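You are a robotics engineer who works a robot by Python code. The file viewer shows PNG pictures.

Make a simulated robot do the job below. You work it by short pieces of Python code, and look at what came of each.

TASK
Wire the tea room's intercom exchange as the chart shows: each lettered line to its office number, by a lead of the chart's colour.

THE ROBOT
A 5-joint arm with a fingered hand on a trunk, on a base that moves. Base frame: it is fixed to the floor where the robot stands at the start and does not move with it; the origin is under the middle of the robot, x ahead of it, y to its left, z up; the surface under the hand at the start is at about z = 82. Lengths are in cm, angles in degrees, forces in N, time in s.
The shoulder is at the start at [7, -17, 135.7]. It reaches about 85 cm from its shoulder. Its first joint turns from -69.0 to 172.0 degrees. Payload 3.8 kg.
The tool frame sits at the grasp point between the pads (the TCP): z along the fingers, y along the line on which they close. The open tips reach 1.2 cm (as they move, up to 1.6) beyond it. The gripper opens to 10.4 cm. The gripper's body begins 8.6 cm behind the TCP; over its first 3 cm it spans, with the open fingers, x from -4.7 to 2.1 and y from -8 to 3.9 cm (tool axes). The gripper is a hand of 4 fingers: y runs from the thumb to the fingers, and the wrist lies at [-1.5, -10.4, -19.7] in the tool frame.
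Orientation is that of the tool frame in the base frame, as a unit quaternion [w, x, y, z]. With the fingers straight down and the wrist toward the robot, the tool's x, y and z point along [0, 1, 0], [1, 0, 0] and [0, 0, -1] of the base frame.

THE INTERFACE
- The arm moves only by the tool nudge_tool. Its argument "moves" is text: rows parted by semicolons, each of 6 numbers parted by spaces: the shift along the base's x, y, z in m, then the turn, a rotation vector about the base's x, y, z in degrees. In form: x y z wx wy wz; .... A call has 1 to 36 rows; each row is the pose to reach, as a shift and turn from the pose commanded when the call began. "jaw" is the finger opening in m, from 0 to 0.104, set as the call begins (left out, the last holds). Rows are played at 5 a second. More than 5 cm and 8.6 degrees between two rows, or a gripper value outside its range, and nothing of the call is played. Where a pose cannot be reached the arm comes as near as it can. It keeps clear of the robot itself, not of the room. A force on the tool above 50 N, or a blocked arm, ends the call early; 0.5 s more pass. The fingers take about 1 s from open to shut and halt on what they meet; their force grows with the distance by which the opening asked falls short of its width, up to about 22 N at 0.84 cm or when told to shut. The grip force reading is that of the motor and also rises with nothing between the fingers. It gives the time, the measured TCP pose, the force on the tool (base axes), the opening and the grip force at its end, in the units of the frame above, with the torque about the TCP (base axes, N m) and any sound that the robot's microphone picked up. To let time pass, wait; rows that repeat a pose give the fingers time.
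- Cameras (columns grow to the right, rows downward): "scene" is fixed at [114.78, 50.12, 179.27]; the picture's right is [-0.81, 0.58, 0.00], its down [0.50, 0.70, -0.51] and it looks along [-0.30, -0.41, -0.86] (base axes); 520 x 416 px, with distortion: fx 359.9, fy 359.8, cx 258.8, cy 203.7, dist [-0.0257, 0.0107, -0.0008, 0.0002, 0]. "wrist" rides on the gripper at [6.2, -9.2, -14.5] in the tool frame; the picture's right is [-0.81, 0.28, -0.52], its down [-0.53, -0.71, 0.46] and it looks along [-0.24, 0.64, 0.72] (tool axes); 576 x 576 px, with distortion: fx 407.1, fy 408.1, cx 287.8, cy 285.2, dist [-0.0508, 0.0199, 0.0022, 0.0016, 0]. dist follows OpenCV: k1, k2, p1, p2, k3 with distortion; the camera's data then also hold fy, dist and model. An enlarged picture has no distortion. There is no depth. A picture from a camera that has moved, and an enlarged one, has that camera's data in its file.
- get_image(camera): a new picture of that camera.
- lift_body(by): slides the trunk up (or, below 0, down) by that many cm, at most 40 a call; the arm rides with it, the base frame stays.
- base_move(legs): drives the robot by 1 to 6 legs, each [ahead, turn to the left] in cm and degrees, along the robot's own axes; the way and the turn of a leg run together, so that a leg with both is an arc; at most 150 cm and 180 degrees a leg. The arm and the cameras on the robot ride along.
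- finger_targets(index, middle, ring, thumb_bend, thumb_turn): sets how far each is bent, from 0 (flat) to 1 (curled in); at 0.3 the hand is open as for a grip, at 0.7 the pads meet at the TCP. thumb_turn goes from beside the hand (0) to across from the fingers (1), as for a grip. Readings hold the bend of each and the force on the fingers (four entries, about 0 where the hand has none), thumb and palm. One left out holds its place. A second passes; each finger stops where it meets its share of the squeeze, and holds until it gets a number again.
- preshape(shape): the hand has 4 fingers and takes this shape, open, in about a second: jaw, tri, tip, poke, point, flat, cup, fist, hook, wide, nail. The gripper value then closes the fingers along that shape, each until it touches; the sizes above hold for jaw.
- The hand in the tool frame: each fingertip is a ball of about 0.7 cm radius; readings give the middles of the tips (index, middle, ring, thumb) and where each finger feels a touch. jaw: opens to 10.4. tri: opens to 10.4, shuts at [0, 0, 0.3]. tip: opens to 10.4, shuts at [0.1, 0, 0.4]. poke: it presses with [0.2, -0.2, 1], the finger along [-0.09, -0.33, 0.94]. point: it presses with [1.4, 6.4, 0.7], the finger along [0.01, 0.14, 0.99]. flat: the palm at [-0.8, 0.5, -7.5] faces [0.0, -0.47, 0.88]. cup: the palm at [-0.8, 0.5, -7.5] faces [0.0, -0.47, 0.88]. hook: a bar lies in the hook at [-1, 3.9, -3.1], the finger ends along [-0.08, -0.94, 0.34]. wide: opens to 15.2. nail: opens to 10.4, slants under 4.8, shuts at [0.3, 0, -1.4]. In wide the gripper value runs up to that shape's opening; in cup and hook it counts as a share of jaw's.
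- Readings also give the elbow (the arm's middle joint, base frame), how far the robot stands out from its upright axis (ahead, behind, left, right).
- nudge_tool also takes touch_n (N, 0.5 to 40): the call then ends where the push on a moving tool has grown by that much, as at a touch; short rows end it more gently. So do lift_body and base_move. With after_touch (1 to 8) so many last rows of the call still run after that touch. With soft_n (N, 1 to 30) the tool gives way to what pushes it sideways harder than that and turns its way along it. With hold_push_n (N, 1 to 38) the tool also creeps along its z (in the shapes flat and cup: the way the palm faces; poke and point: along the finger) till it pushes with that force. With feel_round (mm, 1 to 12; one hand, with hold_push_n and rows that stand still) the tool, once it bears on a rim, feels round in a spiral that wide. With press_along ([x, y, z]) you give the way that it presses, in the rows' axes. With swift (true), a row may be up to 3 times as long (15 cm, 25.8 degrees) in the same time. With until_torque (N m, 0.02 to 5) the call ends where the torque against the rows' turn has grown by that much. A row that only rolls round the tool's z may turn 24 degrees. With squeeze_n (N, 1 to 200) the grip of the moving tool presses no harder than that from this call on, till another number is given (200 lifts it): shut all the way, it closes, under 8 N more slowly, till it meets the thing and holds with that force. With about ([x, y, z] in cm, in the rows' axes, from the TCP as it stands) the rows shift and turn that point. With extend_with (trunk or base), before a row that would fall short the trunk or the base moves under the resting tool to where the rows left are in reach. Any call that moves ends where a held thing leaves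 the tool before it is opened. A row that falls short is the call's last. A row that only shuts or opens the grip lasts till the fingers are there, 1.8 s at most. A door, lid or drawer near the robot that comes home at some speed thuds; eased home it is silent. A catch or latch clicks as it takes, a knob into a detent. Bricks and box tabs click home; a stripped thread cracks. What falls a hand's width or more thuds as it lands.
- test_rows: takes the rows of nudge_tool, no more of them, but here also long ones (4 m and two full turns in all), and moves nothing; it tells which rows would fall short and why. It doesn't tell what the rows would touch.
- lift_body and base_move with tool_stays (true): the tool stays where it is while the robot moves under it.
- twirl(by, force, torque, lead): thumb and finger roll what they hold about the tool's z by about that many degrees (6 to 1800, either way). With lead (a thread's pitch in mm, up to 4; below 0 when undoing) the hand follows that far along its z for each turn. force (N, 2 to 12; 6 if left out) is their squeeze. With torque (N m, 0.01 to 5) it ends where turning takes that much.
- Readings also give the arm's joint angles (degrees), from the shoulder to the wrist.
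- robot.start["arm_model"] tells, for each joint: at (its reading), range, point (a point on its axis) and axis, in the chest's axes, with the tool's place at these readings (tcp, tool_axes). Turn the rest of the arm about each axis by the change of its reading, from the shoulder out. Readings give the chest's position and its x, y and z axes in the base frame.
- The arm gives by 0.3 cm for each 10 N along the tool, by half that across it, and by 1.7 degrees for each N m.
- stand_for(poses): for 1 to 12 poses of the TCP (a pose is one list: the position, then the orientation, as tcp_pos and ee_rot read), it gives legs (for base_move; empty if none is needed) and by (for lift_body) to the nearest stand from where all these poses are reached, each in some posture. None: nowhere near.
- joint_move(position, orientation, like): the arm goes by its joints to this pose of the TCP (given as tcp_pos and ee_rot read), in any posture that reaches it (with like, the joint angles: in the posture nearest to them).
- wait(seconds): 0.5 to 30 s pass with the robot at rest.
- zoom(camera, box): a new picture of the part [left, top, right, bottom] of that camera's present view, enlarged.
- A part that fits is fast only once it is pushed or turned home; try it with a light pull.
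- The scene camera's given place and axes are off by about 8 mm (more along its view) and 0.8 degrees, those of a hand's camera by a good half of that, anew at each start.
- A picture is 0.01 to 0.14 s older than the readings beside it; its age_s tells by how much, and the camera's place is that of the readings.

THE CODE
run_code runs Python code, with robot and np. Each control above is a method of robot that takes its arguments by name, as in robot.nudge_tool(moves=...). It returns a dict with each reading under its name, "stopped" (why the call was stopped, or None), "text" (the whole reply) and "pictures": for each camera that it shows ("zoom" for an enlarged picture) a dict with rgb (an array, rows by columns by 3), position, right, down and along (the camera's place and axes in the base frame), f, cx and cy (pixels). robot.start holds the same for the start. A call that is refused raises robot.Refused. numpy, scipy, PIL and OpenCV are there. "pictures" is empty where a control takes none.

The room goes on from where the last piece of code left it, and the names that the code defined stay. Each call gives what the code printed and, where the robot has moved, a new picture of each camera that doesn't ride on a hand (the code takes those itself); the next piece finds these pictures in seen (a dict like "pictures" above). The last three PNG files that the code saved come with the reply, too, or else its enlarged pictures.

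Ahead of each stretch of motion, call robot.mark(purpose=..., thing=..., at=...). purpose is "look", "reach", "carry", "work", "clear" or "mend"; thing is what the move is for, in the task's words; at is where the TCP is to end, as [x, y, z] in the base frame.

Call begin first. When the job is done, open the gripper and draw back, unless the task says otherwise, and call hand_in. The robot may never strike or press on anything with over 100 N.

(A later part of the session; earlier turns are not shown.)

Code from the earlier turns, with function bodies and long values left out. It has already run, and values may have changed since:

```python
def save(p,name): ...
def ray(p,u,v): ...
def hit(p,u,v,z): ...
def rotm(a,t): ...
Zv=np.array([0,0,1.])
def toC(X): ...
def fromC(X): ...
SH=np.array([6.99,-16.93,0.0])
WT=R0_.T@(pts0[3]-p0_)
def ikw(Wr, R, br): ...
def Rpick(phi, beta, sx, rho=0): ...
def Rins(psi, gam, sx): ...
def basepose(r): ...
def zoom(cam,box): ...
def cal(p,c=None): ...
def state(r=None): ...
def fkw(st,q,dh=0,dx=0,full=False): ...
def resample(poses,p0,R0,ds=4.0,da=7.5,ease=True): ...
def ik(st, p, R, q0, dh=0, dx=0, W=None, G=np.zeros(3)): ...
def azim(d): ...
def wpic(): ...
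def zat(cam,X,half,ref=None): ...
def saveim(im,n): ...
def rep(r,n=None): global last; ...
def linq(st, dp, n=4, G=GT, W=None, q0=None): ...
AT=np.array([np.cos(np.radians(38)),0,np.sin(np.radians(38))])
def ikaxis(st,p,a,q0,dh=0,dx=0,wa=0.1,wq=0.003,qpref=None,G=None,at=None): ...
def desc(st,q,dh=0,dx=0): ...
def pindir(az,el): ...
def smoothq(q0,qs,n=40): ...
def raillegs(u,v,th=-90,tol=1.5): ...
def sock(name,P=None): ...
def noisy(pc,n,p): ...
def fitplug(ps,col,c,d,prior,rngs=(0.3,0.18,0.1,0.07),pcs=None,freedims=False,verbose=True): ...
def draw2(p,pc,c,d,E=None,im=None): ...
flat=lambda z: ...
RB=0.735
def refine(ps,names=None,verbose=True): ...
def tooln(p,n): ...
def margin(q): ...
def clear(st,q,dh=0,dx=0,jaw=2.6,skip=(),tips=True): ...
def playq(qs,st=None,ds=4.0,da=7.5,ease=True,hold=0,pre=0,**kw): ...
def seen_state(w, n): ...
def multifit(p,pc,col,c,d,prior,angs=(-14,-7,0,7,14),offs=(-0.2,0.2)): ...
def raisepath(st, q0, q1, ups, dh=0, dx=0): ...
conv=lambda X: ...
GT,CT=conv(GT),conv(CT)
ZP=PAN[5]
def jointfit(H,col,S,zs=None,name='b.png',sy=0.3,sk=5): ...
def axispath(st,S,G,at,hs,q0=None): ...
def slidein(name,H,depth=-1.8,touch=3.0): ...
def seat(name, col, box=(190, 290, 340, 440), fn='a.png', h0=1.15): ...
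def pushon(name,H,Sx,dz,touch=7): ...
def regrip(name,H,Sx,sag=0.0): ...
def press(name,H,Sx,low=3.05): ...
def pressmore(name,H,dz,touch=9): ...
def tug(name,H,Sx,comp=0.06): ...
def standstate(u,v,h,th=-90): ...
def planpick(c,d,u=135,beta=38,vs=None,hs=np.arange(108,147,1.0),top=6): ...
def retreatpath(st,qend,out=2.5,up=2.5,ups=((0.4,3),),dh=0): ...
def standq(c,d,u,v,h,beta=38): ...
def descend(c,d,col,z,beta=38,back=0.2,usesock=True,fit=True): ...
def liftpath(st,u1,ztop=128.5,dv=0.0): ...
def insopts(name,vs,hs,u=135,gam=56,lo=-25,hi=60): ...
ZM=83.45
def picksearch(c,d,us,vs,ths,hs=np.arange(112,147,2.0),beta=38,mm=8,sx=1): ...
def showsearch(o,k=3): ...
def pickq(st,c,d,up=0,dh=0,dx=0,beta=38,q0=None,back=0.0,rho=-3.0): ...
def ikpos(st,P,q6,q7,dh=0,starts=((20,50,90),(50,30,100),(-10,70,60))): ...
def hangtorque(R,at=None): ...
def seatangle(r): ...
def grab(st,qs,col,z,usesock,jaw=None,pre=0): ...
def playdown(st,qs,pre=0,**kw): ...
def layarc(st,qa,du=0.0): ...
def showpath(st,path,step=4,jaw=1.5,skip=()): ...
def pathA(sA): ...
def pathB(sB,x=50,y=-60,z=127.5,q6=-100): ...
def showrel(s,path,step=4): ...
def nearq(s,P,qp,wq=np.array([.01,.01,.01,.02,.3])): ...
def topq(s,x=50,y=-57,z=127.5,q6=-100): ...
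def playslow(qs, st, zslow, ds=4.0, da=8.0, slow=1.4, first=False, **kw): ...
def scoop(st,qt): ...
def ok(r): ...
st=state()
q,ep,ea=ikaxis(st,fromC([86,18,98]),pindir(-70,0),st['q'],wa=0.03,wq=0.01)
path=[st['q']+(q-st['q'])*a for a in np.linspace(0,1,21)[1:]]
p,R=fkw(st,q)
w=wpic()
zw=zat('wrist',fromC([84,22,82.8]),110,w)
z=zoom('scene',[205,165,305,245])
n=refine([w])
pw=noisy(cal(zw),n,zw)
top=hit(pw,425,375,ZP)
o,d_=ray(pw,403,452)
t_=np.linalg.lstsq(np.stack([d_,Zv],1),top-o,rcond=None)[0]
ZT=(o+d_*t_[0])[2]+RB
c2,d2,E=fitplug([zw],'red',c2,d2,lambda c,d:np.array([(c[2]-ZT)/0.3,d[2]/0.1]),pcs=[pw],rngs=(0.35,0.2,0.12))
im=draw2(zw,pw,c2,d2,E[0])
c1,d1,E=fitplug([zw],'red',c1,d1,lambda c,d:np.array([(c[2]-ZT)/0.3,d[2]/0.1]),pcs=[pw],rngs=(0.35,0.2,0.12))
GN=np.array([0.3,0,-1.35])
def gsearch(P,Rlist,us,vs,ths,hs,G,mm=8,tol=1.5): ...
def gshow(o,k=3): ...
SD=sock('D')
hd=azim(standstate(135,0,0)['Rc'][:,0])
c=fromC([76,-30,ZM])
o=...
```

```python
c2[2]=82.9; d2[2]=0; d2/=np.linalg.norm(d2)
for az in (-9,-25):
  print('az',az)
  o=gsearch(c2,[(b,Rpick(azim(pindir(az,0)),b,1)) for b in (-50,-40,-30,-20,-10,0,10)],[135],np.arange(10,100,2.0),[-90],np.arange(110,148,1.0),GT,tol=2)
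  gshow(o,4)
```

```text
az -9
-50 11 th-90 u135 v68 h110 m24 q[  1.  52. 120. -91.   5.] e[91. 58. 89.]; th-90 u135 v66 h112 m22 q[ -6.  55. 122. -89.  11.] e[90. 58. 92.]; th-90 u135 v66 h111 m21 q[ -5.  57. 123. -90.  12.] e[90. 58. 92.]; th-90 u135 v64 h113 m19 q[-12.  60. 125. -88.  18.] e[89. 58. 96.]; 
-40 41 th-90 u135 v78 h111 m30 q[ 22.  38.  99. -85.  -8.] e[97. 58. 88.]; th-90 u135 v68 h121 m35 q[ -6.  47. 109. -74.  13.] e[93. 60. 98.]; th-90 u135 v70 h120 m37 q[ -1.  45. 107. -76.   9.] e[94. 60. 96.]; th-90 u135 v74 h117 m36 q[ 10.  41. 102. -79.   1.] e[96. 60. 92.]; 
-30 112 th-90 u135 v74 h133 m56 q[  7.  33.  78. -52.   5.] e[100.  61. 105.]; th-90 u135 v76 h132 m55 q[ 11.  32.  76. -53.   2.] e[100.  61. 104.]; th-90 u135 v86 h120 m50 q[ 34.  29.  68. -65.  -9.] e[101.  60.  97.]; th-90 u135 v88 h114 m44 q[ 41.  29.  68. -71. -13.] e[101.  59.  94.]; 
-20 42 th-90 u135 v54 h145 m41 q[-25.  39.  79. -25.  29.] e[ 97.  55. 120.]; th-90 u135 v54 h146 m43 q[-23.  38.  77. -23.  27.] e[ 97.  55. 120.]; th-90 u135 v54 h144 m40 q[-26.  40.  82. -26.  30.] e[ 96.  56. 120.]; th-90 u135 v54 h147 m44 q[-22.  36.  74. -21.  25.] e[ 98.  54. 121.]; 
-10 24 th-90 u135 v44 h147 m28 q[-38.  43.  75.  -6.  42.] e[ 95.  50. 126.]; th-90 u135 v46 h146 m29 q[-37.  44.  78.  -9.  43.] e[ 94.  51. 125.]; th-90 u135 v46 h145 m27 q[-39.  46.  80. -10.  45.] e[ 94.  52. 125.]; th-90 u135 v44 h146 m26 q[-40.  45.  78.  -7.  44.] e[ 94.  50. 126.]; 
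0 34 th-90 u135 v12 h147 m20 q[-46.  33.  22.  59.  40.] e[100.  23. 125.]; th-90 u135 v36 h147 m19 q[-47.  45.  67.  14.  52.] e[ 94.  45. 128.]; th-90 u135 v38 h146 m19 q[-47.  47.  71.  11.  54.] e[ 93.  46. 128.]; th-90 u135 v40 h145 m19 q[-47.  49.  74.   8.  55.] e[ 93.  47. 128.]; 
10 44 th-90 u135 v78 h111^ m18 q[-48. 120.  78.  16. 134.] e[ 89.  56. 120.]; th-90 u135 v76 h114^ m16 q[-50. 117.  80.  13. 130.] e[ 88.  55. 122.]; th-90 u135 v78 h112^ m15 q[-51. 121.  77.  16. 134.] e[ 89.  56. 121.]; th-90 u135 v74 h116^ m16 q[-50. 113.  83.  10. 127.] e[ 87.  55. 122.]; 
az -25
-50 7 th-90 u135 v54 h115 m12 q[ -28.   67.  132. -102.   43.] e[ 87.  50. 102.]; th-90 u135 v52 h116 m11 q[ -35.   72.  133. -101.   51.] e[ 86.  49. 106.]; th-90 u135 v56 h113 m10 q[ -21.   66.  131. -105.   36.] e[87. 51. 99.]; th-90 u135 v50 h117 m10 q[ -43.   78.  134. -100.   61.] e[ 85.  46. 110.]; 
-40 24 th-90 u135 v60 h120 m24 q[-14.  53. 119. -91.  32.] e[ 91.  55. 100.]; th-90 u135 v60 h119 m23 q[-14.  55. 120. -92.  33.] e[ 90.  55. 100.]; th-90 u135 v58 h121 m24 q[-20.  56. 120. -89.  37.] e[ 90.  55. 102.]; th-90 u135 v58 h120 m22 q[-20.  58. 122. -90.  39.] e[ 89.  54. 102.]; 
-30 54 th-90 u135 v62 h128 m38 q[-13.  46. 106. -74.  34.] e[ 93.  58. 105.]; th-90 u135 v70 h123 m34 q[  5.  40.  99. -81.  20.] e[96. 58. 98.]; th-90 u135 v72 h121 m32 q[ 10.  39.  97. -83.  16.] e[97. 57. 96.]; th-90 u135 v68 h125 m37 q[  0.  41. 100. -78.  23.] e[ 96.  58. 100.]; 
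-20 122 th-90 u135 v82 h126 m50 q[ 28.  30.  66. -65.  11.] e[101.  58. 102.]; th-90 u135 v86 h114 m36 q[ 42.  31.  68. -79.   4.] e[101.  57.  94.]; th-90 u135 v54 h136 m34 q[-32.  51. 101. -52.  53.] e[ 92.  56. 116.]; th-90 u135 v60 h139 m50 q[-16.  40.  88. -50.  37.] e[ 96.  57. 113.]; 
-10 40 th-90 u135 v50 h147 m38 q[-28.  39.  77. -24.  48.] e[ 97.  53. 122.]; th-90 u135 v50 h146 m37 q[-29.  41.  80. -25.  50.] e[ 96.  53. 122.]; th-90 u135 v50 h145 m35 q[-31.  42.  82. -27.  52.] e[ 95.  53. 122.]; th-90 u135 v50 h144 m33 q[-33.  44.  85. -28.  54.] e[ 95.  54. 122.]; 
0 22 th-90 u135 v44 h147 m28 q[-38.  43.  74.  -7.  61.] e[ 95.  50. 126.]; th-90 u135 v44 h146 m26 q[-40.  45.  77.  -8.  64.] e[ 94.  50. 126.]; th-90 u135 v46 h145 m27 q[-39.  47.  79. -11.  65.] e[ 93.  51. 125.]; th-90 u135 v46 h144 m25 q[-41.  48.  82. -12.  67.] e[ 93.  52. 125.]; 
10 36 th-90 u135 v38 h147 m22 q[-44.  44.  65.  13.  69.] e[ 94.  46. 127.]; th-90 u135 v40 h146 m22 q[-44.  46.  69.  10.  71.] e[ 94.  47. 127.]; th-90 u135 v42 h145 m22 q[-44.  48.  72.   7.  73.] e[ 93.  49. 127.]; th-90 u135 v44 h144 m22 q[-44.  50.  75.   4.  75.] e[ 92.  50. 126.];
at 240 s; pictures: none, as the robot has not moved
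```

```python
def scan_top(h,y,z=129,xs=(40,45,50,55,60,65,70,75),at=None):
    at=AT if at is None else at; s=standstate(135,0,h)
    for x in xs:
        q=np.array([30,50,90,-60,150.]); q,ep,ea=ikaxis(s,fromC([135+y,-x,z]),Zv,q,wa=0.01,wq=0.0002,at=at); p,R=fkw(s,q)
        if np.linalg.norm(ep)<0.3: print(f'   h{h} y{y} x{x}',q.round(),f'el{90-ea:.0f} T{hangtorque(R,at):.1f} m{margin(q):.0f}')
for h in (120,128,140):
    for y in (-58,-75):
        scan_top(h,y)
```

```text
h120 y-58 x40 [  22.   90.  127. -113.   88.] el-3 T5.1 m2
   h120 y-58 x45 [  18.   84.  124. -106.  170.] el57 T3.6 m2
   h120 y-58 x50 [ 21.  80. 118. -91. 170.] el59 T3.3 m2
   h120 y-58 x55 [ 23.  75. 110. -72. 170.] el62 T2.9 m2
   h120 y-58 x60 [ 24.  71.  98. -45. 170.] el68 T2.2 m2
   h120 y-58 x65 [ 40.  54.  65.   9. 161.] el90 T0.0 m11
   h120 y-58 x70 [ 52.  44.  54.   9. 145.] el90 T0.0 m27
   h120 y-58 x75 [ 67.  36.  31.  18. 130.] el90 T0.0 m29
   h120 y-75 x40 [ 14.  90.  94. -97. 170.] el54 T4.1 m2
   h120 y-75 x45 [ 19.  86.  91. -82. 170.] el56 T3.8 m2
   h120 y-75 x50 [ 23.  81.  86. -64. 170.] el59 T3.2 m2
   h120 y-75 x55 [ 26.  77.  74. -34. 170.] el67 T2.4 m2
   h120 y-75 x60 [ 59.  56.  31.  21. 145.] el90 T0.0 m27
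   h120 y-75 x65 [ 80.  48.   9.  22. 122.] el84 T0.5 m7
   h128 y-58 x40 [   8.   91.  128. -113.   70.] el-30 T3.4 m2
   h128 y-58 x45 [  11.   80.  124. -110.  170.] el48 T4.6 m2
   h128 y-58 x50 [ 13.  77. 119. -95. 170.] el50 T4.3 m2
   h128 y-58 x55 [ 15.  73. 112. -78. 170.] el54 T3.8 m2
   h128 y-58 x60 [ 17.  70. 101. -53. 170.] el59 T3.2 m2
   h128 y-58 x65 [ 36.  51.  54.  25. 161.] el90 T0.0 m11
   h128 y-58 x70 [ 48.  43.  44.  23. 147.] el90 T0.0 m25
   h128 y-58 x75 [ 69.  35.  13.  34. 129.] el89 T0.1 m11
   h128 y-75 x40 [   8.   86.   94. -100.  170.] el46 T4.9 m2
   h128 y-75 x45 [ 13.  82.  91. -87. 170.] el48 T4.6 m2
   h128 y-75 x50 [ 16.  78.  87. -70. 170.] el51 T4.1 m2
   h128 y-75 x55 [ 19.  75.  78. -45. 170.] el57 T3.4 m2
   h128 y-75 x60 [ 63.  52.  10.  38. 139.] el90 T0.0 m8
   h128 y-75 x65 [ 72.  48.   7.  25. 128.] el80 T0.9 m5
   h128 y-75 x70 [ 83.  44.  11. -14. 136.] el50 T1.6 m9
   h140 y-58 x40 [ -41.  103.  124. -113. -104.] el61 T1.5 m2
   h140 y-58 x45 [   1.   73.  122. -109.  170.] el36 T5.8 m2
   h140 y-58 x50 [  4.  71. 117. -94. 170.] el39 T5.4 m2
   h140 y-58 x55 [  6.  68. 109. -76. 170.] el43 T4.9 m2
   h140 y-58 x60 [  7.  67.  98. -49. 170.] el49 T4.2 m2
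   h140 y-58 x65 [ 40.  43.  30.  47. 152.] el90 T0.0 m20
   h140 y-58 x70 [ 58.  36.   6.  50. 136.] el88 T0.2 m4
   h140 y-58 x75 [ 63.  34.   8.  34. 129.] el78 T1.1 m6
   h140 y-75 x40 [  2.  78.  91. -98. 170.] el36 T5.8 m2
   h140 y-75 x45 [  5.  75.  89. -85. 170.] el38 T5.6 m2
   h140 y-75 x50 [  9.  73.  84. -69. 170.] el42 T5.2 m2
   h140 y-75 x55 [ 10.  71.  75. -42. 170.] el48 T4.4 m2
   h140 y-75 x60 [ 57.  50.   4.  38. 140.] el78 T1.1 m2
   h140 y-75 x65 [ 62.  47.   7.  20. 133.] el68 T2.0 m5
at 240 s; pictures: none, as the robot has not moved
```

```python
st=state()
def revq(st,c,d,up,q0,beta=-27,fwd=0.2,dh=0,wb=0.02):
    Rp=Rpick(azim(d),beta,1); lat=Rp[:,1]; Rp=rotm(np.cross(lat,Zv),np.radians(-2))@Rp
    W=np.stack([np.cross(Zv,lat)/1.5*0.1,Zv/2.5*0.1,lat*wb])
    q,ep,er=ik(st,c+fwd*d+Zv*up,Rp,q0,dh,0,W,GR); return q,ep,np.array([er@np.cross(Zv,lat),er[2],er@lat])
GR=np.array([0.23,0.05,0.64])
for dh in (0,3,6):
  for up in (6,2,0):
    q,ep,er=revq(st,c2,d2,up,np.array([7,33,78,-52,5.]),dh=dh); p,R=fkw(st,q,dh)
    print(dh,up,q.round(),er.round(1),'beta',round(np.degrees(np.arcsin(R[2,0])),1),clear(st,q,dh,tips=False))
atR=np.array([np.cos(np.radians(25)),0,-np.sin(np.radians(25))])
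for h in (140,146): scan_top(h,-57,z=130,xs=(40,44,48,52,56,60),at=atR)
for vv in (50,56):
  o=gsearch(fromC([73,vv,ZP+RB]),[((b,az),Rpick(azim(pindir(az,0)),b,1)) for b in (-25,-10) for az in (-110,-90,-70)],[135],np.arange(66,100,2.0),[-90],np.arange(130,149,1.0),GR,tol=2); gshow(o,3)
```

```text
0 6 [ 15.  30.  67. -50.  -1.] [-0.  -0.4 -2.4] beta -29.4 ('panel', 3.5, 6)
0 2 [ 18.  28.  57. -41.  -2.] [-0.  -0.1 -0.7] beta -27.7 ('panel', 1.7, 7)
0 0 [ 19.  27.  51. -36.  -3.] [0.  0.  0.1] beta -26.8 ('table', 0.9, 1)
3 6 [ 17.  28.  60. -43.  -2.] [-0.  -0.2 -1.1] beta -28.1 ('panel', 3.5, 6)
3 2 [ 21.  26.  47. -34.  -3.] [0.  0.1 0.5] beta -26.5 ('panel', 1.6, 7)
3 0 [ 24.  25.  38. -27.  -4.] [0.  0.2 1.3] beta -25.7 ('panel', 0.9, 14)
6 6 [ 19.  27.  51. -36.  -3.] [0.  0.  0.1] beta -26.8 ('panel', 3.5, 6)
6 2 [ 26.  25.  31. -23.  -5.] [0.  0.3 1.7] beta -25.3 ('panel', 1.6, 7)
6 0 [ 34.  24.  11.  -5. -11.] [-3.1  3.9  0.5] beta -26.6 ('panel', 0.8, 14)
   h140 y-57 x40 [ -24.   90.  129. -113. -125.] el42 T-4.1 m2
   h140 y-57 x44 [   2.   74.  125. -113.  159.] el85 T-0.5 m2
   h140 y-57 x48 [  13.   66.  119. -107.  146.] el90 T-0.0 m8
   h140 y-57 x52 [ 16.  63. 114. -97. 139.] el90 T-0.0 m18
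   h140 y-57 x56 [ 22.  58. 108. -88. 131.] el90 T-0.0 m27
   h140 y-57 x60 [ 28.  53. 100. -80. 123.] el90 T-0.0 m35
   h146 y-57 x40 [ -23.   84.  128. -113. -170.] el80 T-1.2 m2
   h146 y-57 x44 [  -3.   70.  122. -109.  162.] el90 T0.0 m6
   h146 y-57 x48 [ -0.  69. 118. -98. 157.] el90 T0.0 m15
   h146 y-57 x52 [  4.  66. 113. -87. 150.] el90 T0.0 m22
   h146 y-57 x56 [ 10.  60. 106. -77. 140.] el90 T-0.0 m32
   h146 y-57 x60 [ 18.  54.  98. -69. 129.] el90 T-0.0 m43
(-25, -110) 17 th-90 u135 v78 h143 m30 q[ 18.  40.  38. -85.  79.] e[ 96.  60. 119.]; th-90 u135 v76 h145 m34 q[ 16.  40.  37. -81.  80.] e[ 96.  59. 121.]; th-90 u135 v74 h147 m31 q[ 15.  39.  33. -77.  81.] e[ 96.  57. 122.]; 
(-25, -90) 22 th-90 u135 v76 h146 m40 q[  3.  41.  53. -75.  72.] e[ 96.  65. 120.]; th-90 u135 v78 h144 m36 q[  5.  41.  55. -79.  71.] e[ 96.  66. 119.]; th-90 u135 v80 h142 m33 q[  8.  42.  56. -82.  69.] e[ 96.  67. 117.]; 
(-25, -70) 36 th-90 u135 v74 h147 m51 q[-11.  43.  66. -64.  67.] e[ 95.  69. 122.]; th-90 u135 v76 h146 m49 q[ -9.  43.  66. -66.  65.] e[ 95.  70. 121.]; th-90 u135 v86 h137 m35 q[  7.  44.  69. -80.  54.] e[ 94.  73. 113.]; 
(-10, -110) 18 th-90 u135 v84 h144 m38 q[ 17.  39.  43. -77.  89.] e[ 97.  66. 120.]; th-90 u135 v82 h147 m35 q[ 17.  38.  37. -70.  90.] e[ 97.  64. 122.]; th-90 u135 v86 h142 m36 q[ 21.  39.  43. -79.  87.] e[ 97.  67. 118.]; 
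(-10, -90) 24 th-90 u135 v86 h145 m46 q[ 12.  39.  48. -66.  76.] e[ 97.  70. 120.]; th-90 u135 v84 h147 m45 q[ 10.  39.  47. -63.  78.] e[ 97.  69. 121.]; th-90 u135 v90 h140 m41 q[ 18.  40.  52. -74.  73.] e[ 96.  72. 116.]; 
(-10, -70) 25 th-90 u135 v98 h135 m48 q[ 26.  40.  51. -67.  52.] e[ 96.  77. 113.]; th-90 u135 v94 h141 m46 q[ 19.  39.  48. -59.  56.] e[ 97.  75. 117.]; th-90 u135 v88 h147 m44 q[ 11.  38.  46. -50.  61.] e[ 97.  73. 121.]; 
(-25, -110) 17 th-90 u135 v84 h143 m30 q[ 18.  40.  38. -85.  79.] e[ 96.  66. 119.]; th-90 u135 v82 h145 m34 q[ 16.  40.  37. -81.  80.] e[ 96.  65. 121.]; th-90 u135 v80 h147 m31 q[ 15.  39.  33. -77.  81.] e[ 96.  63. 122.]; 
(-25, -90) 22 th-90 u135 v82 h146 m40 q[  3.  41.  53. -75.  72.] e[ 96.  71. 120.]; th-90 u135 v84 h144 m36 q[  5.  41.  55. -79.  71.] e[ 96.  72. 119.]; th-90 u135 v86 h142 m33 q[  8.  42.  56. -82.  69.] e[ 96.  73. 117.]; 
(-25, -70) 39 th-90 u135 v80 h147 m51 q[-11.  43.  66. -64.  67.] e[ 95.  75. 122.]; th-90 u135 v82 h146 m49 q[ -9.  43.  66. -66.  65.] e[ 95.  76. 121.]; th-90 u135 v92 h137 m35 q[  7.  44.  69. -80.  54.] e[ 94.  79. 113.]; 
(-10, -110) 18 th-90 u135 v90 h144 m38 q[ 17.  39.  43. -77.  89.] e[ 97.  72. 120.]; th-90 u135 v88 h147 m35 q[ 17.  38.  37. -70.  90.] e[ 97.  70. 122.]; th-90 u135 v92 h142 m36 q[ 21.  39.  43. -79.  87.] e[ 97.  73. 118.]; 
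(-10, -90) 19 th-90 u135 v92 h145 m46 q[ 12.  39.  48. -66.  76.] e[ 97.  76. 120.]; th-90 u135 v90 h147 m45 q[ 10.  39.  47. -63.  78.] e[ 97.  75. 121.]; th-90 u135 v96 h140 m41 q[ 18.  40.  52. -74.  73.] e[ 96.  78. 116.]; 
(-10, -70) 18 th-90 u135 v94 h147 m44 q[ 11.  38.  46. -50.  61.] e[ 97.  79. 121.]; th-90 u135 v98 h144 m43 q[ 17.  38.  45. -54.  57.] e[ 97.  80. 119.]; th-90 u135 v96 h146 m42 q[ 15.  38.  44. -51.  59.] e[ 97.  79. 121.];
at 240 s; pictures: none, as the robot has not moved
```

```python
q,ep,er=revq(st,c2,d2,3.5,np.array([17,29,62,-45,-2.]))
path=raisepath(st,st['q'],q,[(0.6,1.5)]); showpath(st,path,8,jaw=2.6)
robot.mark(purpose='mend',thing='fallen red lead, plug at the panel corner',at=list(np.round(c2+Zv*0.6,1)))
r=playq(path,st)
w=wpic(); save(w,'b.png'); n=refine([w]); zw=zat('wrist',c2+d2*1.0,80,w); pw=noisy(cal(zw),n,zw)
c3,d3,E=multifit(zw,pw,'red',c2,d2,lambda c,d:np.array([(c[2]-82.9)/0.15,d[2]/0.02]),angs=(-8,0,8),offs=(-0.3,0,0.3)); print(toC(c3),azim(toC(d3)),toC(d3))
saveim(draw2(zw,pw,c3,d3,E[0]),'a.png')
```

```text
[  9.  36.  79. -44.  73.] [85.7 19.1 96. ] az-63 el-14 T8.9 ('panel', 10.3, 6) m 59
    [ 10.  35.  76. -45.  54.] [85.2 20.4 93.7] az-55 el-28 T9.2 ('panel', 7.4, 6) m 58
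    [ 12.  33.  73. -45.  35.] [84.6 21.5 91.5] az-45 el-43 T9.3 ('panel', 4.6, 6) m 56
    [ 14.  31.  68. -45.  17.] [84.  22.7 89.1] az-31 el-56 T9.6 ('panel', 2.1, 6) m 54
    [ 17.  29.  61. -45.  -2.] [83.9 23.7 86.5] az-5 el-66 T9.7 ('panel', 0.9, 6) m 52
[13] t=243.1 stop=None tcpC=[84.65 23.76 86.98] F=[0.1, 0.2, -0.7] M=[0.0, -0.01, -0.01] w=2.45 g=0.0 q=[ 16.8  28.6  61.  -44.5  -1.9] base=[135.4  76.6 -90.6 140.1]
   ['finger forces: [0.1, 0.0, 0.0, 0.0, 0.0, 0.0]']
   miss [ 0.13  0.04 -0.09] [0.2  0.07 0.1 ]
  sockets ['K'] noise [-0.03  0.22  0.11  0.01  0.01 -0.01] max res 0.002
  scores [95, 95, 58, 57, 45, 28, 23, 23, 20]
  fit: edges [array([28, 27,  7,  5])] cost 1.6 dims 
[84.17 24.14 82.85] -8.661951744615843 [ 0.99 -0.15  0.  ]
at 243 s; pictures: scene, b.png, a.png
```

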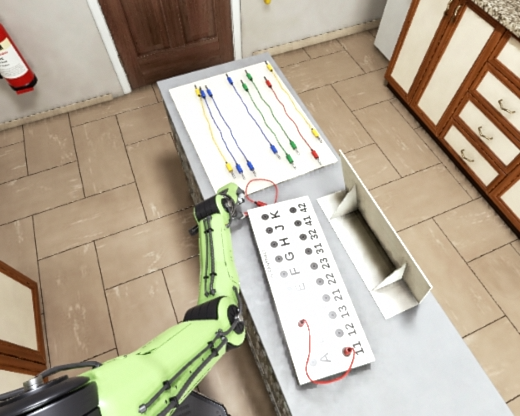

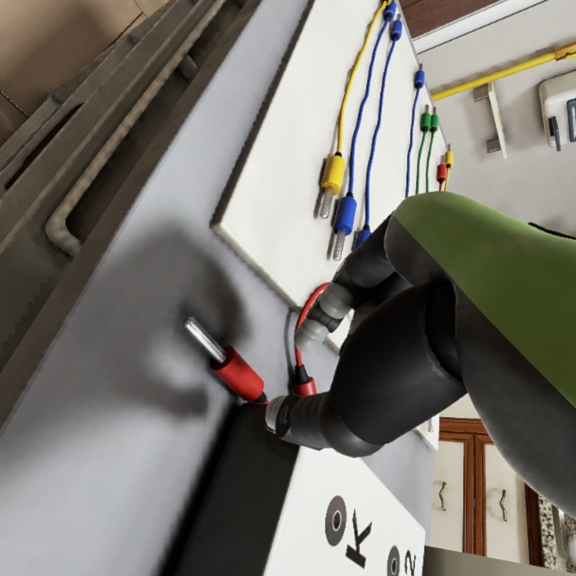

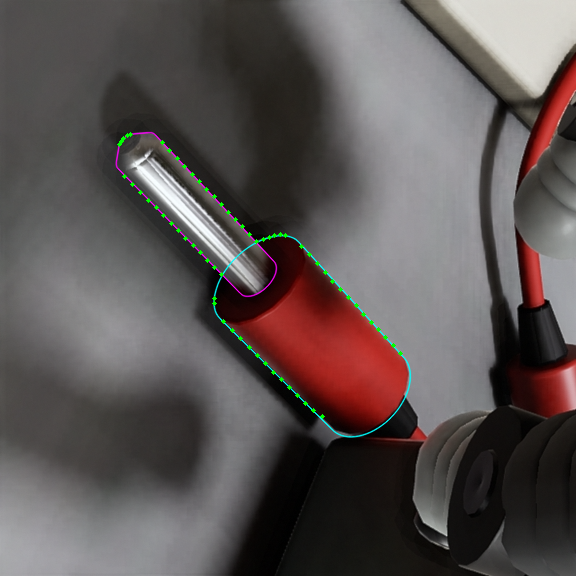

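```python
st=seen_state(w,n); qs=[]
for up in (1.6,0.2,-0.55):
    q,ep,er=revq(st,c3,d3,up,st['q'],fwd=0.15); qs.append(q); print(q.round(),er.round(1),clear(st,q,tips=False))
r=playdown(st,qs,squeeze_n=8); print(r['fingertips']); assert r['stopped'] and 'force' in r['stopped']
s=state(); ft=np.array(r['fingertips']); zt=(s['p']+ft@s['R'].T)[[0,3],2]; print('tips over the counter',zt-(c3[2]-RB),'rho',np.degrees(s['R'][2,1]))
assert zt.max()-(c3[2]-RB)<1.5
r=playq(linq(s,[0,0,-0.15],1,G=GR),s,ds=0.2,ease=False,hold=4,jaw=0.0,squeeze_n=8); print(r['fingertips'])
s=state(); ft=np.array(r['fingertips']); print('tips over the counter',(s['p']+ft@s['R'].T)[[0,3],2]-(c3[2]-RB))
w=wpic(); n=refine([w]); zw=zoom('wrist',[190,280,340,430]); pw=noisy(cal(zw),n,zw); t,R=tooln(w,n)
c4,d4,E=multifit(zw,pw,'red',c3,d3,lambda c,d:np.array([(c[2]-82.85)/0.1,d[2]/0.05])); ctR,dtR=R.T@(c4-t),R.T@d4; print(toC(c4),ctR,dtR)
saveim(draw2(zw,pw,c4,d4,E[0]),'a.png')
```

```text
[ 18.  28.  56. -40.  -2.] [-0.  -0.1 -0.8] ('panel', 1.5, 7)
[ 19.  27.  51. -37.  -3.] [-0.  -0.  -0.2] ('panel', 0.7, 14)
[ 20.  27.  49. -35.  -3.] [0.  0.  0.1] ('table', 0.3, 1)
[16] t=247.0 stop=stopped in row 16: the force on the tool changed by as much as was asked; the commanded pose now lies on the row's line, as far along as the tool got tcpC=[84.59 23.69 83.3 ] F=[-0.2, -0.2, 0.1] M=[-0.02, 0.03, -0.03] w=2.46 g=0.1 q=[ 19.7  26.9  49.6 -35.2  -2.9] base=[135.5  76.7 -90.6 140.1]
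   ['finger forces: [0.8, 0.1, 0.1, 0.1, 0.1, 0.0]', 'touch: [[0.29, 2.2, 1.21], -, -, -]', "stopped in row 16: the force on the tool changed by as much as was asked; the commanded pose now lies on the row's line, as far along as the tool got"]
[[-0.04, 1.99, 0.46], [-0.98, -0.4, -4.72], [-2.49, -0.71, -5.6], [-0.02, -2.05, 0.3]]
tips over the counter [0.74 0.99] rho -1.6876170344263062
[5] t=248.4 stop=None tcpC=[84.6  23.66 83.29] F=[-0.3, -1.9, 2.6] M=[-0.08, 0.04, 0.03] w=1.07 g=8.0 q=[ 19.6  26.9  49.6 -35.   -2.8] base=[135.5  76.6 -90.6 140.1]
   ['mean force: [-0.74, -1.24, 3.65]', 'finger forces: [11.0, 0.1, 0.1, 0.0, 7.4, 0.1]', 'touch: [[0.26, 0.91, 0.68], -, -, [0.1, -0.61, 0.44]]']
   miss [0.19 0.   0.02] [-0.18  0.07  0.05]
[[0.13, 1.22, 0.36], [-0.87, -0.28, -5.04], [-2.55, -0.6, -5.89], [0.04, -1.31, 0.42]]
tips over the counter [0.77 0.82]
  sockets [] noise [0. 0. 0. 0. 0. 0.] max res None
  scores [71, 71, 65, 64, 45, 34, 34, 33, 25, 24]
  fit: edges [array([28, 16,  5,  5])] cost 1.4 dims 
[84.27 23.84 82.76] [-0.08 -0.17  0.61] [ 0.89 -0.02 -0.46]
at 248 s; pictures: scene, a.png
```

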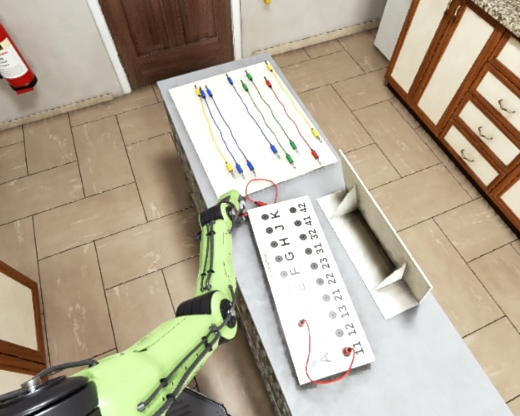

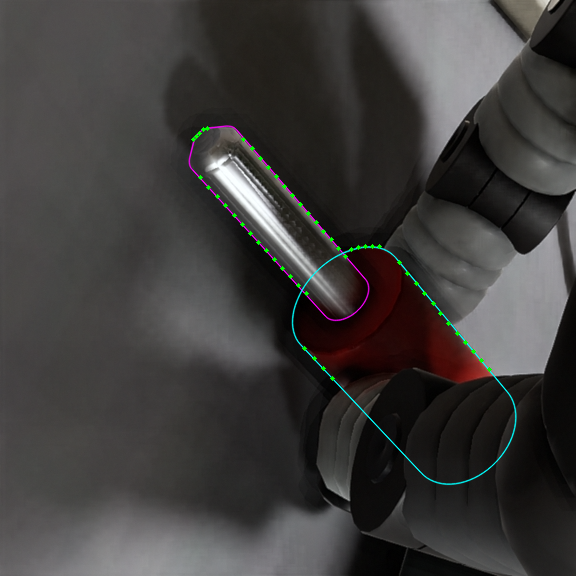

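```python
atR=dtR/np.linalg.norm(dtR)
def viapath(st,vias,at,G,q0=None,n=60,show=True,wq=0.004):
    q=st['q'] if q0 is None else q0; qs=[]
    for v_ in vias:
        P,az,el=v_[:3]; qi=np.array(v_[3],float) if len(v_)>3 else q
        q,ep,ea=ikaxis(st,fromC(P),pindir(az,el),qi,wa=0.03,wq=wq,G=G,at=at); qs.append(q)
        if show: print('  via',P,q.round(),'ep',np.linalg.norm(ep).round(1),'ea',round(ea),'m',round(margin(q)))
    return smoothq(st['q'] if q0 is None else q0,qs,n)
def showp(st,path,at,G,step=6,jaw=1.5,skip=()):
    for q in path[step-1::step]:
        p,R=fkw(st,q); a=toC(R@at)
        print('   ',q.round(),toC(p+R@G).round(1),f'az{azim(a):.0f} el{np.degrees(np.arcsin(np.clip(a[2],-1,1))):.0f} T{hangtorque(R,at):.1f}',clear(st,q,jaw=jaw,skip=skip),'m',round(margin(q)))
sA=dict(state()); sA['c']=sA['c']+Zv*6
p1=viapath(sA,[([84,22,96],-35,15),([82,20,107],-70,45),([79.5,20,119],-90,72),([78.5,21.5,131.5],-90,90)],atR,GR); showp(sA,p1,atR,GR)
sB=dict(sA); sB['q']=p1[-1]
p2=viapath(sB,[([76,29.5,131],-90,88),([75.3,33.5,126],-90,75),([73,42,115],-90,50),([71.5,52,103],-90,22),([73.5,53.5,94],-85,5),([77.2,49.5,ZP+RB+0.6],-85,0)],atR,GR); showp(sB,p2,atR,GR,4)
for s_,p_ in ((sA,p1),(sB,p2)):
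    p0,R0=fkw(s_,s_['q']); print(len(resample([fkw(s_,q) for q in p_],p0,R0,4,8)))
```

```text
via [84, 22, 96] [ 23.  30.  60. -57.  26.] ep 0.0 ea 1 m 53
  via [82, 20, 107] [ 20.  37.  79. -71.  77.] ep 0.0 ea 1 m 44
  via [79.5, 20, 119] [ 16.  47.  95. -78. 114.] ep 0.0 ea 1 m 37
  via [78.5, 21.5, 131.5] [ 16.  57. 107. -85. 135.] ep 0.0 ea 1 m 30
    [ 22.  28.  54. -46.   9.] [84.3 22.9 91.8] az-19 el6 T8.2 ('panel', 4.4, 6) m 51
    [ 23.  30.  59. -55.  22.] [84.1 22.2 95. ] az-31 el12 T7.8 ('panel', 7.5, 6) m 53
    [ 23.  31.  64. -61.  36.] [83.8 21.6 98. ] az-42 el19 T7.3 ('panel', 10.4, 6) m 54
    [ 22.  33.  69. -65.  50.] [ 83.3  21.  100.9] az-53 el27 T6.6 ('panel', 13.3, 6) m 50
    [ 21.  35.  74. -69.  65.] [ 82.6  20.4 104.1] az-63 el36 T5.8 ('panel', 16.5, 6) m 46
    [ 20.  38.  80. -72.  80.] [ 81.8  19.9 107.9] az-71 el46 T4.8 ('panel', 20.2, 6) m 43
    [ 18.  41.  86. -75.  95.] [ 80.8  19.9 111.8] az-79 el56 T3.8 ('chart', 20.8, 13) m 40
    [ 16.  45.  92. -77. 109.] [ 79.8  20.  116.8] az-87 el67 T2.6 ('chart', 22.2, 13) m 38
    [ 16.  51.  99. -81. 122.] [ 79.   20.2 123.7] az-94 el78 T1.3 ('chart', 25.5, 13) m 34
    [ 16.  57. 107. -85. 135.] [ 78.5  21.5 131.5] az-104 el89 T0.1 ('chart', 30.5, 13) m 30
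  via [76, 29.5, 131] [   8.   65.  114. -103.  148.] ep 0.0 ea 0 m 12
  via [75.3, 33.5, 126] [   1.   65.  113. -108.  144.] ep 0.0 ea 0 m 7
  via [73, 42, 115] [ -15.   65.  108. -106.  136.] ep 0.0 ea 0 m 9
  via [71.5, 52, 103] [-26.  59.  97. -96. 117.] ep 0.0 ea 0 m 19
  via [73.5, 53.5, 94] [-17.  48.  82. -85.  88.] ep 0.0 ea 1 m 30
  via [77.2, 49.5, np.float64(88.26580609706345)] [  1.  39.  63. -81.  69.] ep 0.0 ea 1 m 34
    [ 14.  61. 111. -93. 144.] [ 77.4  24.5 133.7] az105 el86 T-0.3 ('chart', 31.7, 13) m 22
    [  10.   64.  113. -100.  148.] [ 76.5  27.6 132.6] az110 el89 T-0.1 ('chart', 30.8, 13) m 15
    [   5.   65.  113. -106.  147.] [ 75.5  31.5 128.8] az-92 el82 T0.8 ('chart', 27.2, 0) m 9
    [  -4.   65.  112. -108.  142.] [ 75.   35.5 122.7] az-90 el68 T2.0 ('chart', 22.2, 0) m 7
    [ -13.   65.  109. -107.  138.] [ 73.5  40.6 116.4] az-90 el54 T3.2 ('chart', 17.0, 0) m 8
    [ -19.   64.  105. -105.  132.] [ 72.3  44.8 111.9] az-91 el42 T4.2 ('chart', 13.6, 0) m 10
    [ -24.   62.  101. -100.  125.] [ 71.7  48.8 107. ] az-91 el31 T5.3 ('chart', 11.4, 0) m 15
    [-26.  59.  97. -96. 117.] [ 71.5  52.  103. ] az-90 el23 T6.2 ('chart', 11.0, 3) m 19
    [-25.  57.  93. -92. 109.] [ 71.6  53.3 100.3] az-89 el17 T6.9 ('chart', 10.3, 3) m 23
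    [-22.  54.  89. -89. 101.] [72.2 53.7 97.9] az-87 el12 T7.4 ('panel', 9.5, 6) m 26
    [-19.  50.  85. -86.  93.] [72.9 53.5 95.6] az-86 el8 T7.8 ('panel', 7.4, 6) m 29
    [-16.  47.  80. -85.  86.] [73.7 53.5 93.4] az-85 el5 T8.1 ('panel', 5.3, 6) m 30
    [-11.  44.  75. -83.  80.] [74.6 53.  91.4] az-84 el3 T8.3 ('panel', 3.5, 6) m 32
    [ -6.  42.  69. -82.  74.] [75.7 51.5 89.7] az-84 el2 T8.5 ('panel', 1.9, 6) m 33
    [  1.  39.  63. -81.  69.] [77.2 49.5 88.3] az-85 el1 T8.5 ('panel', 0.4, 0) m 34
19
18
at 248 s; pictures: none, as the robot has not moved
```

```python
robot.mark(purpose='mend',thing='fallen red lead, laid on the panel',at=list(np.round(fromC([77.2,49.5,ZP+1.5]),1)))
r=robot.lift_body(by=6); rep(r); ok(r)
st=state(); p1=viapath(st,[([84,22,96],-35,15),([82,20,107],-70,45),([79.5,20,119],-90,72),([78.5,21.5,131.5],-90,90)],atR,GR,show=False)
r=playslow(p1,st,125,slow=2.0,squeeze_n=20); ok(r); print(r['fingertips'])
sp1=zoom('scene',[190,110,350,238]); save(sp1,'a.png')
st=state(); p2=viapath(st,[([76,29,131],-90,88),([75.3,33.5,126],-90,75),([73,42,115],-90,50),([71.5,52,103],-90,22),([73.5,53.5,94],-85,5),([77.2,49.5,ZP+RB+0.9],-85,0)],atR,GR,show=False)
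r=playslow(p2,st,125,slow=2.2,ds=3.5); print(r['fingertips'])
save(wpic(),'b.png'); z=zoom('scene',[220,180,400,324]); save(z,'c.png')
```

```text
[None] t=249.7 stop=None tcpC=[84.39 23.91 88.97] F=[-0.4, 0.4, -0.7] M=[-0.02, 0.01, 0.05] w=0.95 g=3.2 q=[ 19.7  26.8  49.3 -34.9  -2.9] base=[135.5  76.7 -90.6 146.1]
   ['finger forces: [3.8, 0.0, 0.1, 0.0, 3.9, 0.0]', 'touch: [[0.07, 0.64, 0.5], -, -, [0.12, -0.77, 0.4]]']
[21] t=254.4 stop=None tcpC=[ 78.73  22.14 131.38] F=[-0.8, 0.8, -0.4] M=[-0.03, 0.03, 0.01] w=0.71 g=8.5 q=[ 15.1  57.6 107.1 -84.6 135. ] base=[135.4  76.8 -90.6 146.1]
   ['finger forces: [8.5, 0.1, 0.1, 0.0, 8.4, 0.0]', 'touch: [[0.07, 0.78, 0.49], -, -, [0.17, -0.65, 0.39]]']
[[0.14, 1.19, 0.55], [-0.87, -0.3, -5.8], [-2.52, -0.37, -6.57], [0.01, -1.22, 0.35]]
[23] t=260.3 stop=None tcpC=[77.5  49.45 89.01] F=[0.3, -0.1, 0.2] M=[0.0, -0.02, -0.01] w=0.71 g=8.5 q=[  1.   38.6  63.2 -82.2  69.2] base=[135.5  76.8 -90.6 146.1]
   ['finger forces: [12.1, 0.0, 0.0, 0.0, 12.8, 0.0]', 'touch: [[0.26, 0.75, 0.56], -, -, [0.13, -0.73, 0.41]]']
[[0.22, 1.1, 0.32], [-0.83, -0.13, -5.99], [-2.52, -0.37, -6.57], [0.1, -1.21, 0.31]]
at 261 s; pictures: scene, a.png, b.png, c.png
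```

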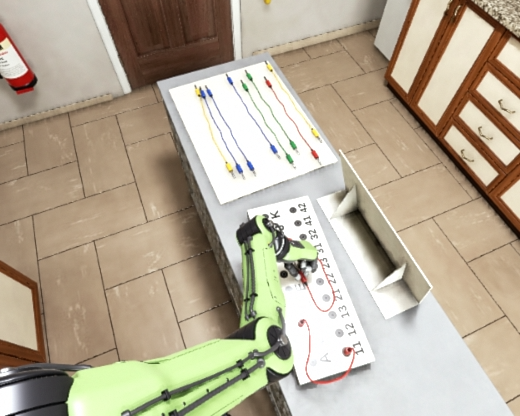

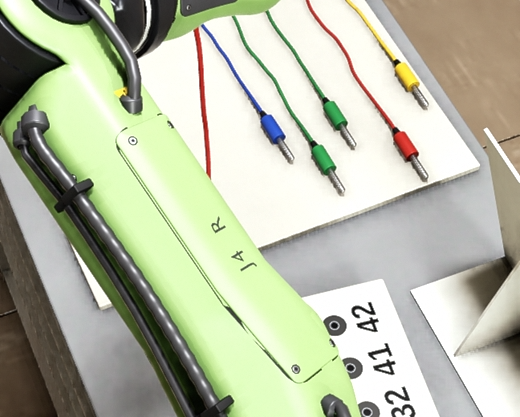

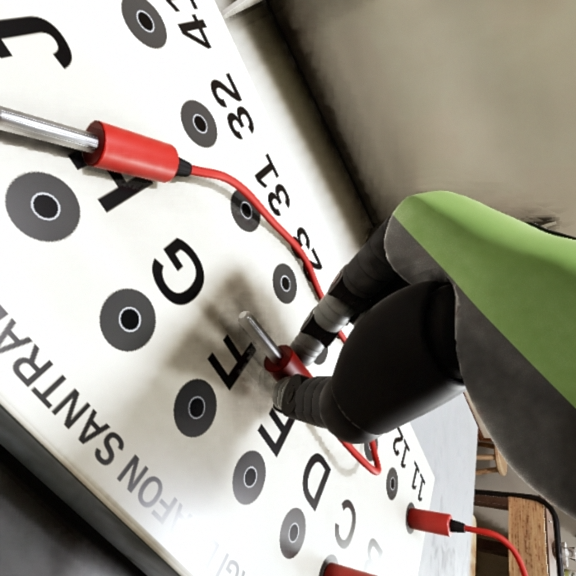

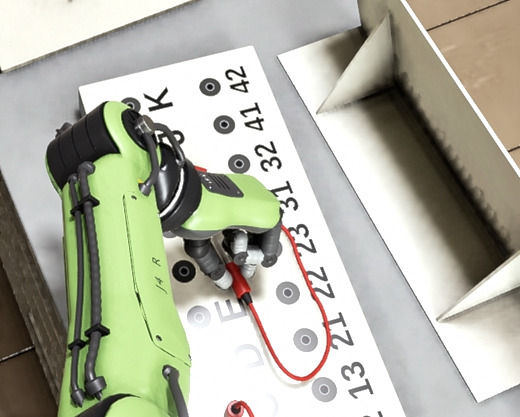

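```python
st=state()
r=robot.nudge_tool(moves='; '.join(f'0 0 {-z_/100:.5f} 0 0 0' for z_ in (0.3,0.55,0.7)),touch_n=2.5); rep(r)
r=robot.nudge_tool(moves='0 0 0 0 0 0',jaw=0.028); rep(r)
w=wpic(); save(w,'a.png'); n=refine([w]); zw=zoom('wrist',[200,280,340,420]); pw=noisy(cal(zw),n,zw); t,R=tooln(w,n)
ZL=ZP+RB
c0=t+R@ctR; c0[2]=ZL; d0=R@atR; d0[2]=0; d0/=np.linalg.norm(d0)
cX,dX,E=multifit(zw,pw,'red',c0,d0,flat(ZL),angs=(-16,-8,0,8,16),offs=(-0.4,0,0.4)); print(toC(cX),azim(toC(dX)))
saveim(draw2(zw,pw,cX,dX,E[0]),'b.png')
o=picksearch(cX,dX,[135],np.arange(66,100,2.0),[-90],hs=np.arange(120,148,1.0)); 
for x in o: print(x[2],x[3],x[4],round(x[5],1),round(x[6]),x[7].round())
```

```text
[None] t=262.0 stop=None tcpC=[77.17 49.52 88.6 ] F=[0.0, -0.8, -0.5] M=[-0.02, 0.0, -0.02] w=0.82 g=9.2 q=[  1.4  38.4  61.8 -81.   69.1] base=[135.5  76.8 -90.6 146.1]
   ['finger forces: [8.3, 0.0, 0.1, 0.0, 8.9, 0.0]', 'touch: [[0.04, 0.72, 0.56], -, -, [0.1, -0.66, 0.48]]']
[None] t=263.8 stop=None tcpC=[77.17 49.51 88.61] F=[0.2, -0.2, 0.6] M=[0.01, -0.04, 0.01] w=2.67 g=0.0 q=[  1.4  38.4  61.8 -81.   69.1] base=[135.5  76.7 -90.6 146.1]
   ['mean force: [-0.08, 0.1, -0.07]', 'finger forces: [0.0, 0.1, 0.0, 0.0, 0.0, 0.1]']
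  sockets ['12', '23', '32', 'D', 'E', 'F', 'G', 'H'] noise [-0.03  0.03  0.09 -0.04  0.14  0.08] max res 0.029
  scores [84, 84, 84, 53, 49, 39, 38, 30, 28, 28, 27, 27, 26, 25, 20]
  fit: edges [array([27, 21,  8,  5])] cost 1.6 dims 
[77.81 50.   87.67] -89.99157066013028
88.0 131.0 1 -0.9 10 [-42.  74. 101. -48. 162.]
88.0 132.0 1 -1.0 16 [-39.  69.  99. -47. 156.]
88.0 133.0 1 -1.4 20 [-36.  66.  97. -46. 152.]
90.0 132.0 1 1.3 23 [-32.  65.  97. -48. 149.]
90.0 133.0 1 0.6 26 [-30.  62.  95. -47. 146.]
90.0 134.0 1 0.0 29 [-28.  59.  93. -46. 143.]
90.0 135.0 1 -0.6 32 [-26.  57.  92. -45. 140.]
90.0 136.0 1 -1.3 34 [-25.  55.  90. -44. 138.]
92.0 134.0 1 1.3 35 [-22.  56.  91. -46. 137.]
92.0 135.0 1 0.6 37 [-21.  54.  89. -45. 135.]
92.0 136.0 1 -0.2 39 [-20.  52.  87. -44. 133.]
92.0 137.0 1 -0.9 41 [-19.  50.  85. -43. 131.]
94.0 135.0 1 1.4 42 [-16.  52.  86. -46. 130.]
94.0 136.0 1 0.6 44 [-15.  50.  84. -45. 128.]
94.0 137.0 1 -0.2 45 [-14.  48.  82. -43. 127.]
94.0 138.0 1 -0.9 47 [-13.  47.  80. -42. 125.]
96.0 136.0 1 1.0 48 [-10.  47.  81. -45. 124.]
96.0 137.0 1 0.2 49 [ -9.  46.  79. -43. 123.]
96.0 138.0 1 -0.5 51 [ -8.  45.  77. -42. 121.]
96.0 139.0 1 -1.3 52 [ -7.  43.  75. -40. 120.]
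98.0 136.0 1 1.2 52 [ -5.  45.  78. -45. 120.]
98.0 137.0 1 0.4 53 [ -4.  44.  76. -43. 119.]
98.0 138.0 1 -0.4 54 [ -3.  43.  74. -42. 118.]
98.0 139.0 1 -1.1 56 [ -2.  41.  71. -40. 116.]
at 264 s; pictures: scene, a.png, b.png
```

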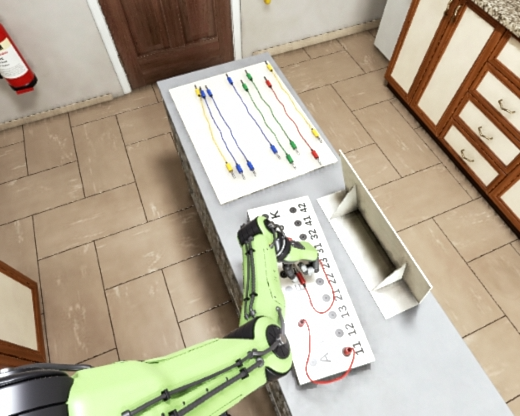

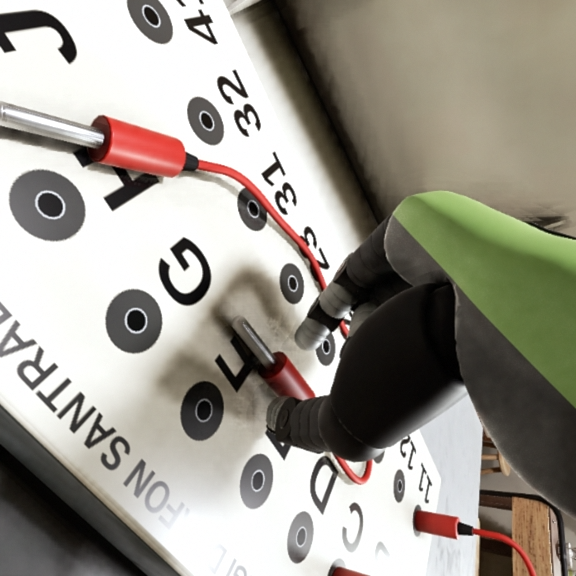

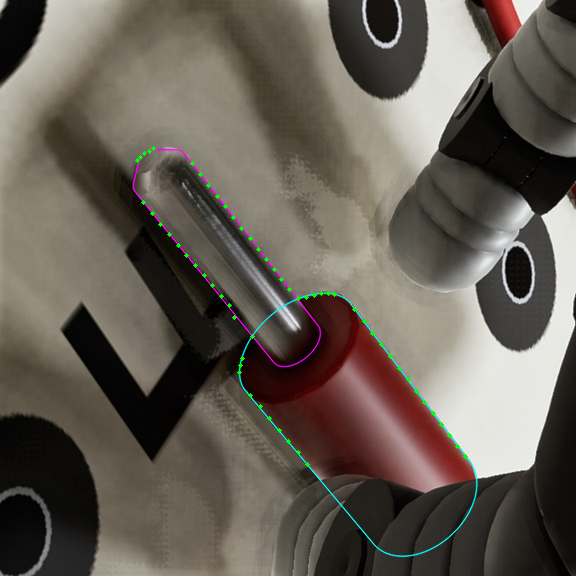

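```python
st=state()
sP=standstate(135.3,93,136.5); sP['q']=None
qP,ep,er=pickq(sP,cX,dX,4.0,back=0.3); print(qP.round(),er)
q1=linq(st,[0,0,2.5],1,G=GR)[0]
path=smoothq(st['q'],[q1,nearq(st,[77.5,42,97],q1+(qP-q1)*0.45),qP]); showp(st,path,AT,GT,5,jaw=2.6)
robot.mark(purpose='reach',thing='red lead, plug for office 12',at=list(np.round(cX+Zv*0.7,1)))
r=playq(path,st,jaw=0.026)
r=robot.base_move(legs=raillegs(135,93)); rep(r)
r=robot.lift_body(by=round(136.5-basepose(last)[3],1)); rep(r)
w=wpic(); save(w,'a.png'); z=zoom('scene',[230,190,400,326]); save(z,'b.png')
```

```text
[-22.  57.  93. -49. 138.] [-2.79 -1.07  1.  ]
    [ -2.  41.  70. -86.  70.] [76.9 49.4 91.3] az-84 el-64 T9.7 ('panel', 3.4, 0) m 29
    [ -6.  44.  79. -84.  76.] [76.6 47.1 93.5] az-88 el-57 T9.7 ('panel', 5.5, 6) m 31
    [-11.  46.  87. -79.  86.] [77.1 44.6 95.3] az-89 el-46 T9.7 ('panel', 7.2, 6) m 36
    [-16.  49.  92. -74.  96.] [77.7 42.6 96.6] az-89 el-36 T9.6 ('panel', 8.5, 6) m 41
    [-18.  51.  93. -69. 106.] [77.  41.3 97.4] az-90 el-28 T9.5 ('panel', 9.3, 6) m 46
    [-20.  53.  93. -63. 116.] [76.7 39.6 98.3] az-91 el-19 T9.3 ('panel', 10.2, 6) m 46
    [-21.  55.  93. -56. 126.] [76.9 37.4 99.5] az-91 el-10 T9.0 ('panel', 11.6, 6) m 45
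    [-22.  57.  93. -49. 138.] [ 77.6  34.6 101.2] az-92 el1 T8.5 ('panel', 13.6, 0) m 34
[12] t=266.7 stop=None tcpC=[ 77.8   34.66 101.77] F=[-0.1, 0.0, -0.6] M=[-0.02, 0.0, 0.03] w=2.6 g=0.0 q=[-20.9  56.2  92.5 -49.9 136.9] base=[135.5  76.7 -90.6 146.1]
   ['finger forces: [0.0, 0.0, 0.0, 0.0, 0.1, 0.1]']
   miss [ 0.12 -0.29 -0.21] [ 0.1   0.02 -0.26]
[None] t=268.6 stop=None tcpC=[ 77.98  51.2  101.73] F=[0.3, 0.1, -0.8] M=[0.0, 0.01, 0.0] w=2.6 g=0.0 q=[-21.1  56.4  92.6 -49.9 137.1] base=[135.7  93.3 -90.4 146. ]
   ['finger forces: [0.0, 0.0, 0.0, 0.0, 0.1, 0.1]']
[None] t=270.3 stop=None tcpC=[78.05 51.02 92.4 ] F=[-0.6, -0.1, 0.1] M=[-0.01, 0.01, 0.02] w=2.6 g=0.0 q=[-20.7  55.9  92.1 -49.7 136.5] base=[135.7  93.2 -90.4 136.9]
   ['finger forces: [0.1, 0.0, 0.0, 0.0, 0.1, 0.1]']
at 270 s; pictures: scene, a.png, b.png
```

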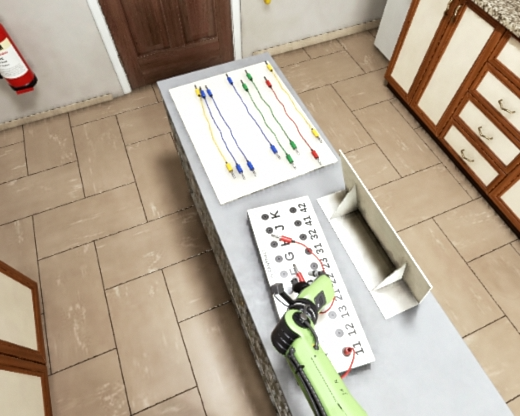

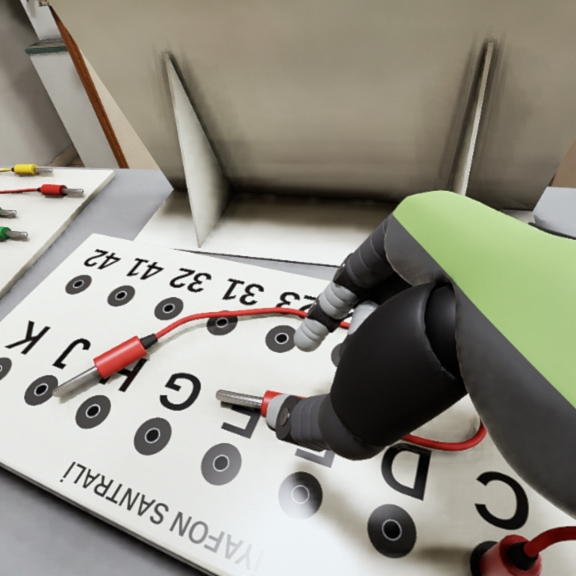

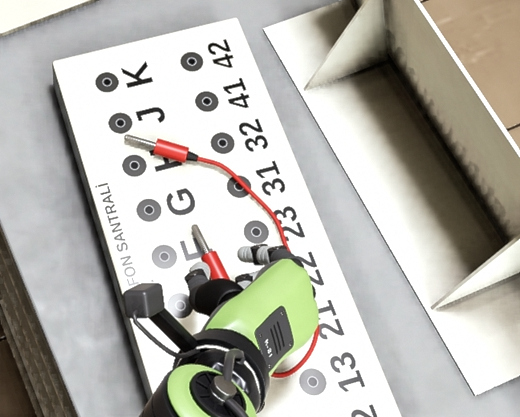

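```python
w=wpic(); n=refine([w]); zw=zat('wrist',cX+dX*1.2,80,w); pw=noisy(cal(zw),n,zw); zs=zat('scene',cX,30)
c3,d3,E=fitplug([zw,zs],'red',cX,dX,flat(ZL),pcs=[pw,cal(zs)],rngs=(0.3,0.2,0.12,0.08)); print(toC(c3),azim(toC(d3)))
saveim(draw2(zw,pw,c3,d3,E[0]),'a.png'); saveim(draw2(zs,cal(zs),c3,d3,E[1]),'b.png')
st,qs,c3,d3=descend(c3,d3,'red',ZL,back=0.3,fit=False)
```

```text
sockets ['32', '41', '42', 'D', 'F', 'G', 'H'] noise [-0.05  0.14  0.06 -0.04  0.06 -0.02] max res 0.02
  fit: edges [array([28,  9, 15,  5]), array([28, 16, 15,  5])] cost 3.7 dims 
[77.82 49.99 87.66] -89.90891112879723
  sockets ['32', '41', '42', 'D', 'F', 'G', 'H'] noise [-0.05  0.14  0.06 -0.04  0.06 -0.02] max res 0.021
  from 3.96 side 0.1 q=[-15.  49.  82. -42. 128.] tcp=[77.9 50.6 87.9] pin=[-0.01 [-0.7  -0.55  0.2 ] ('panel', 0.2, 13) margin 44
at 270 s; pictures: a.png, b.png
```

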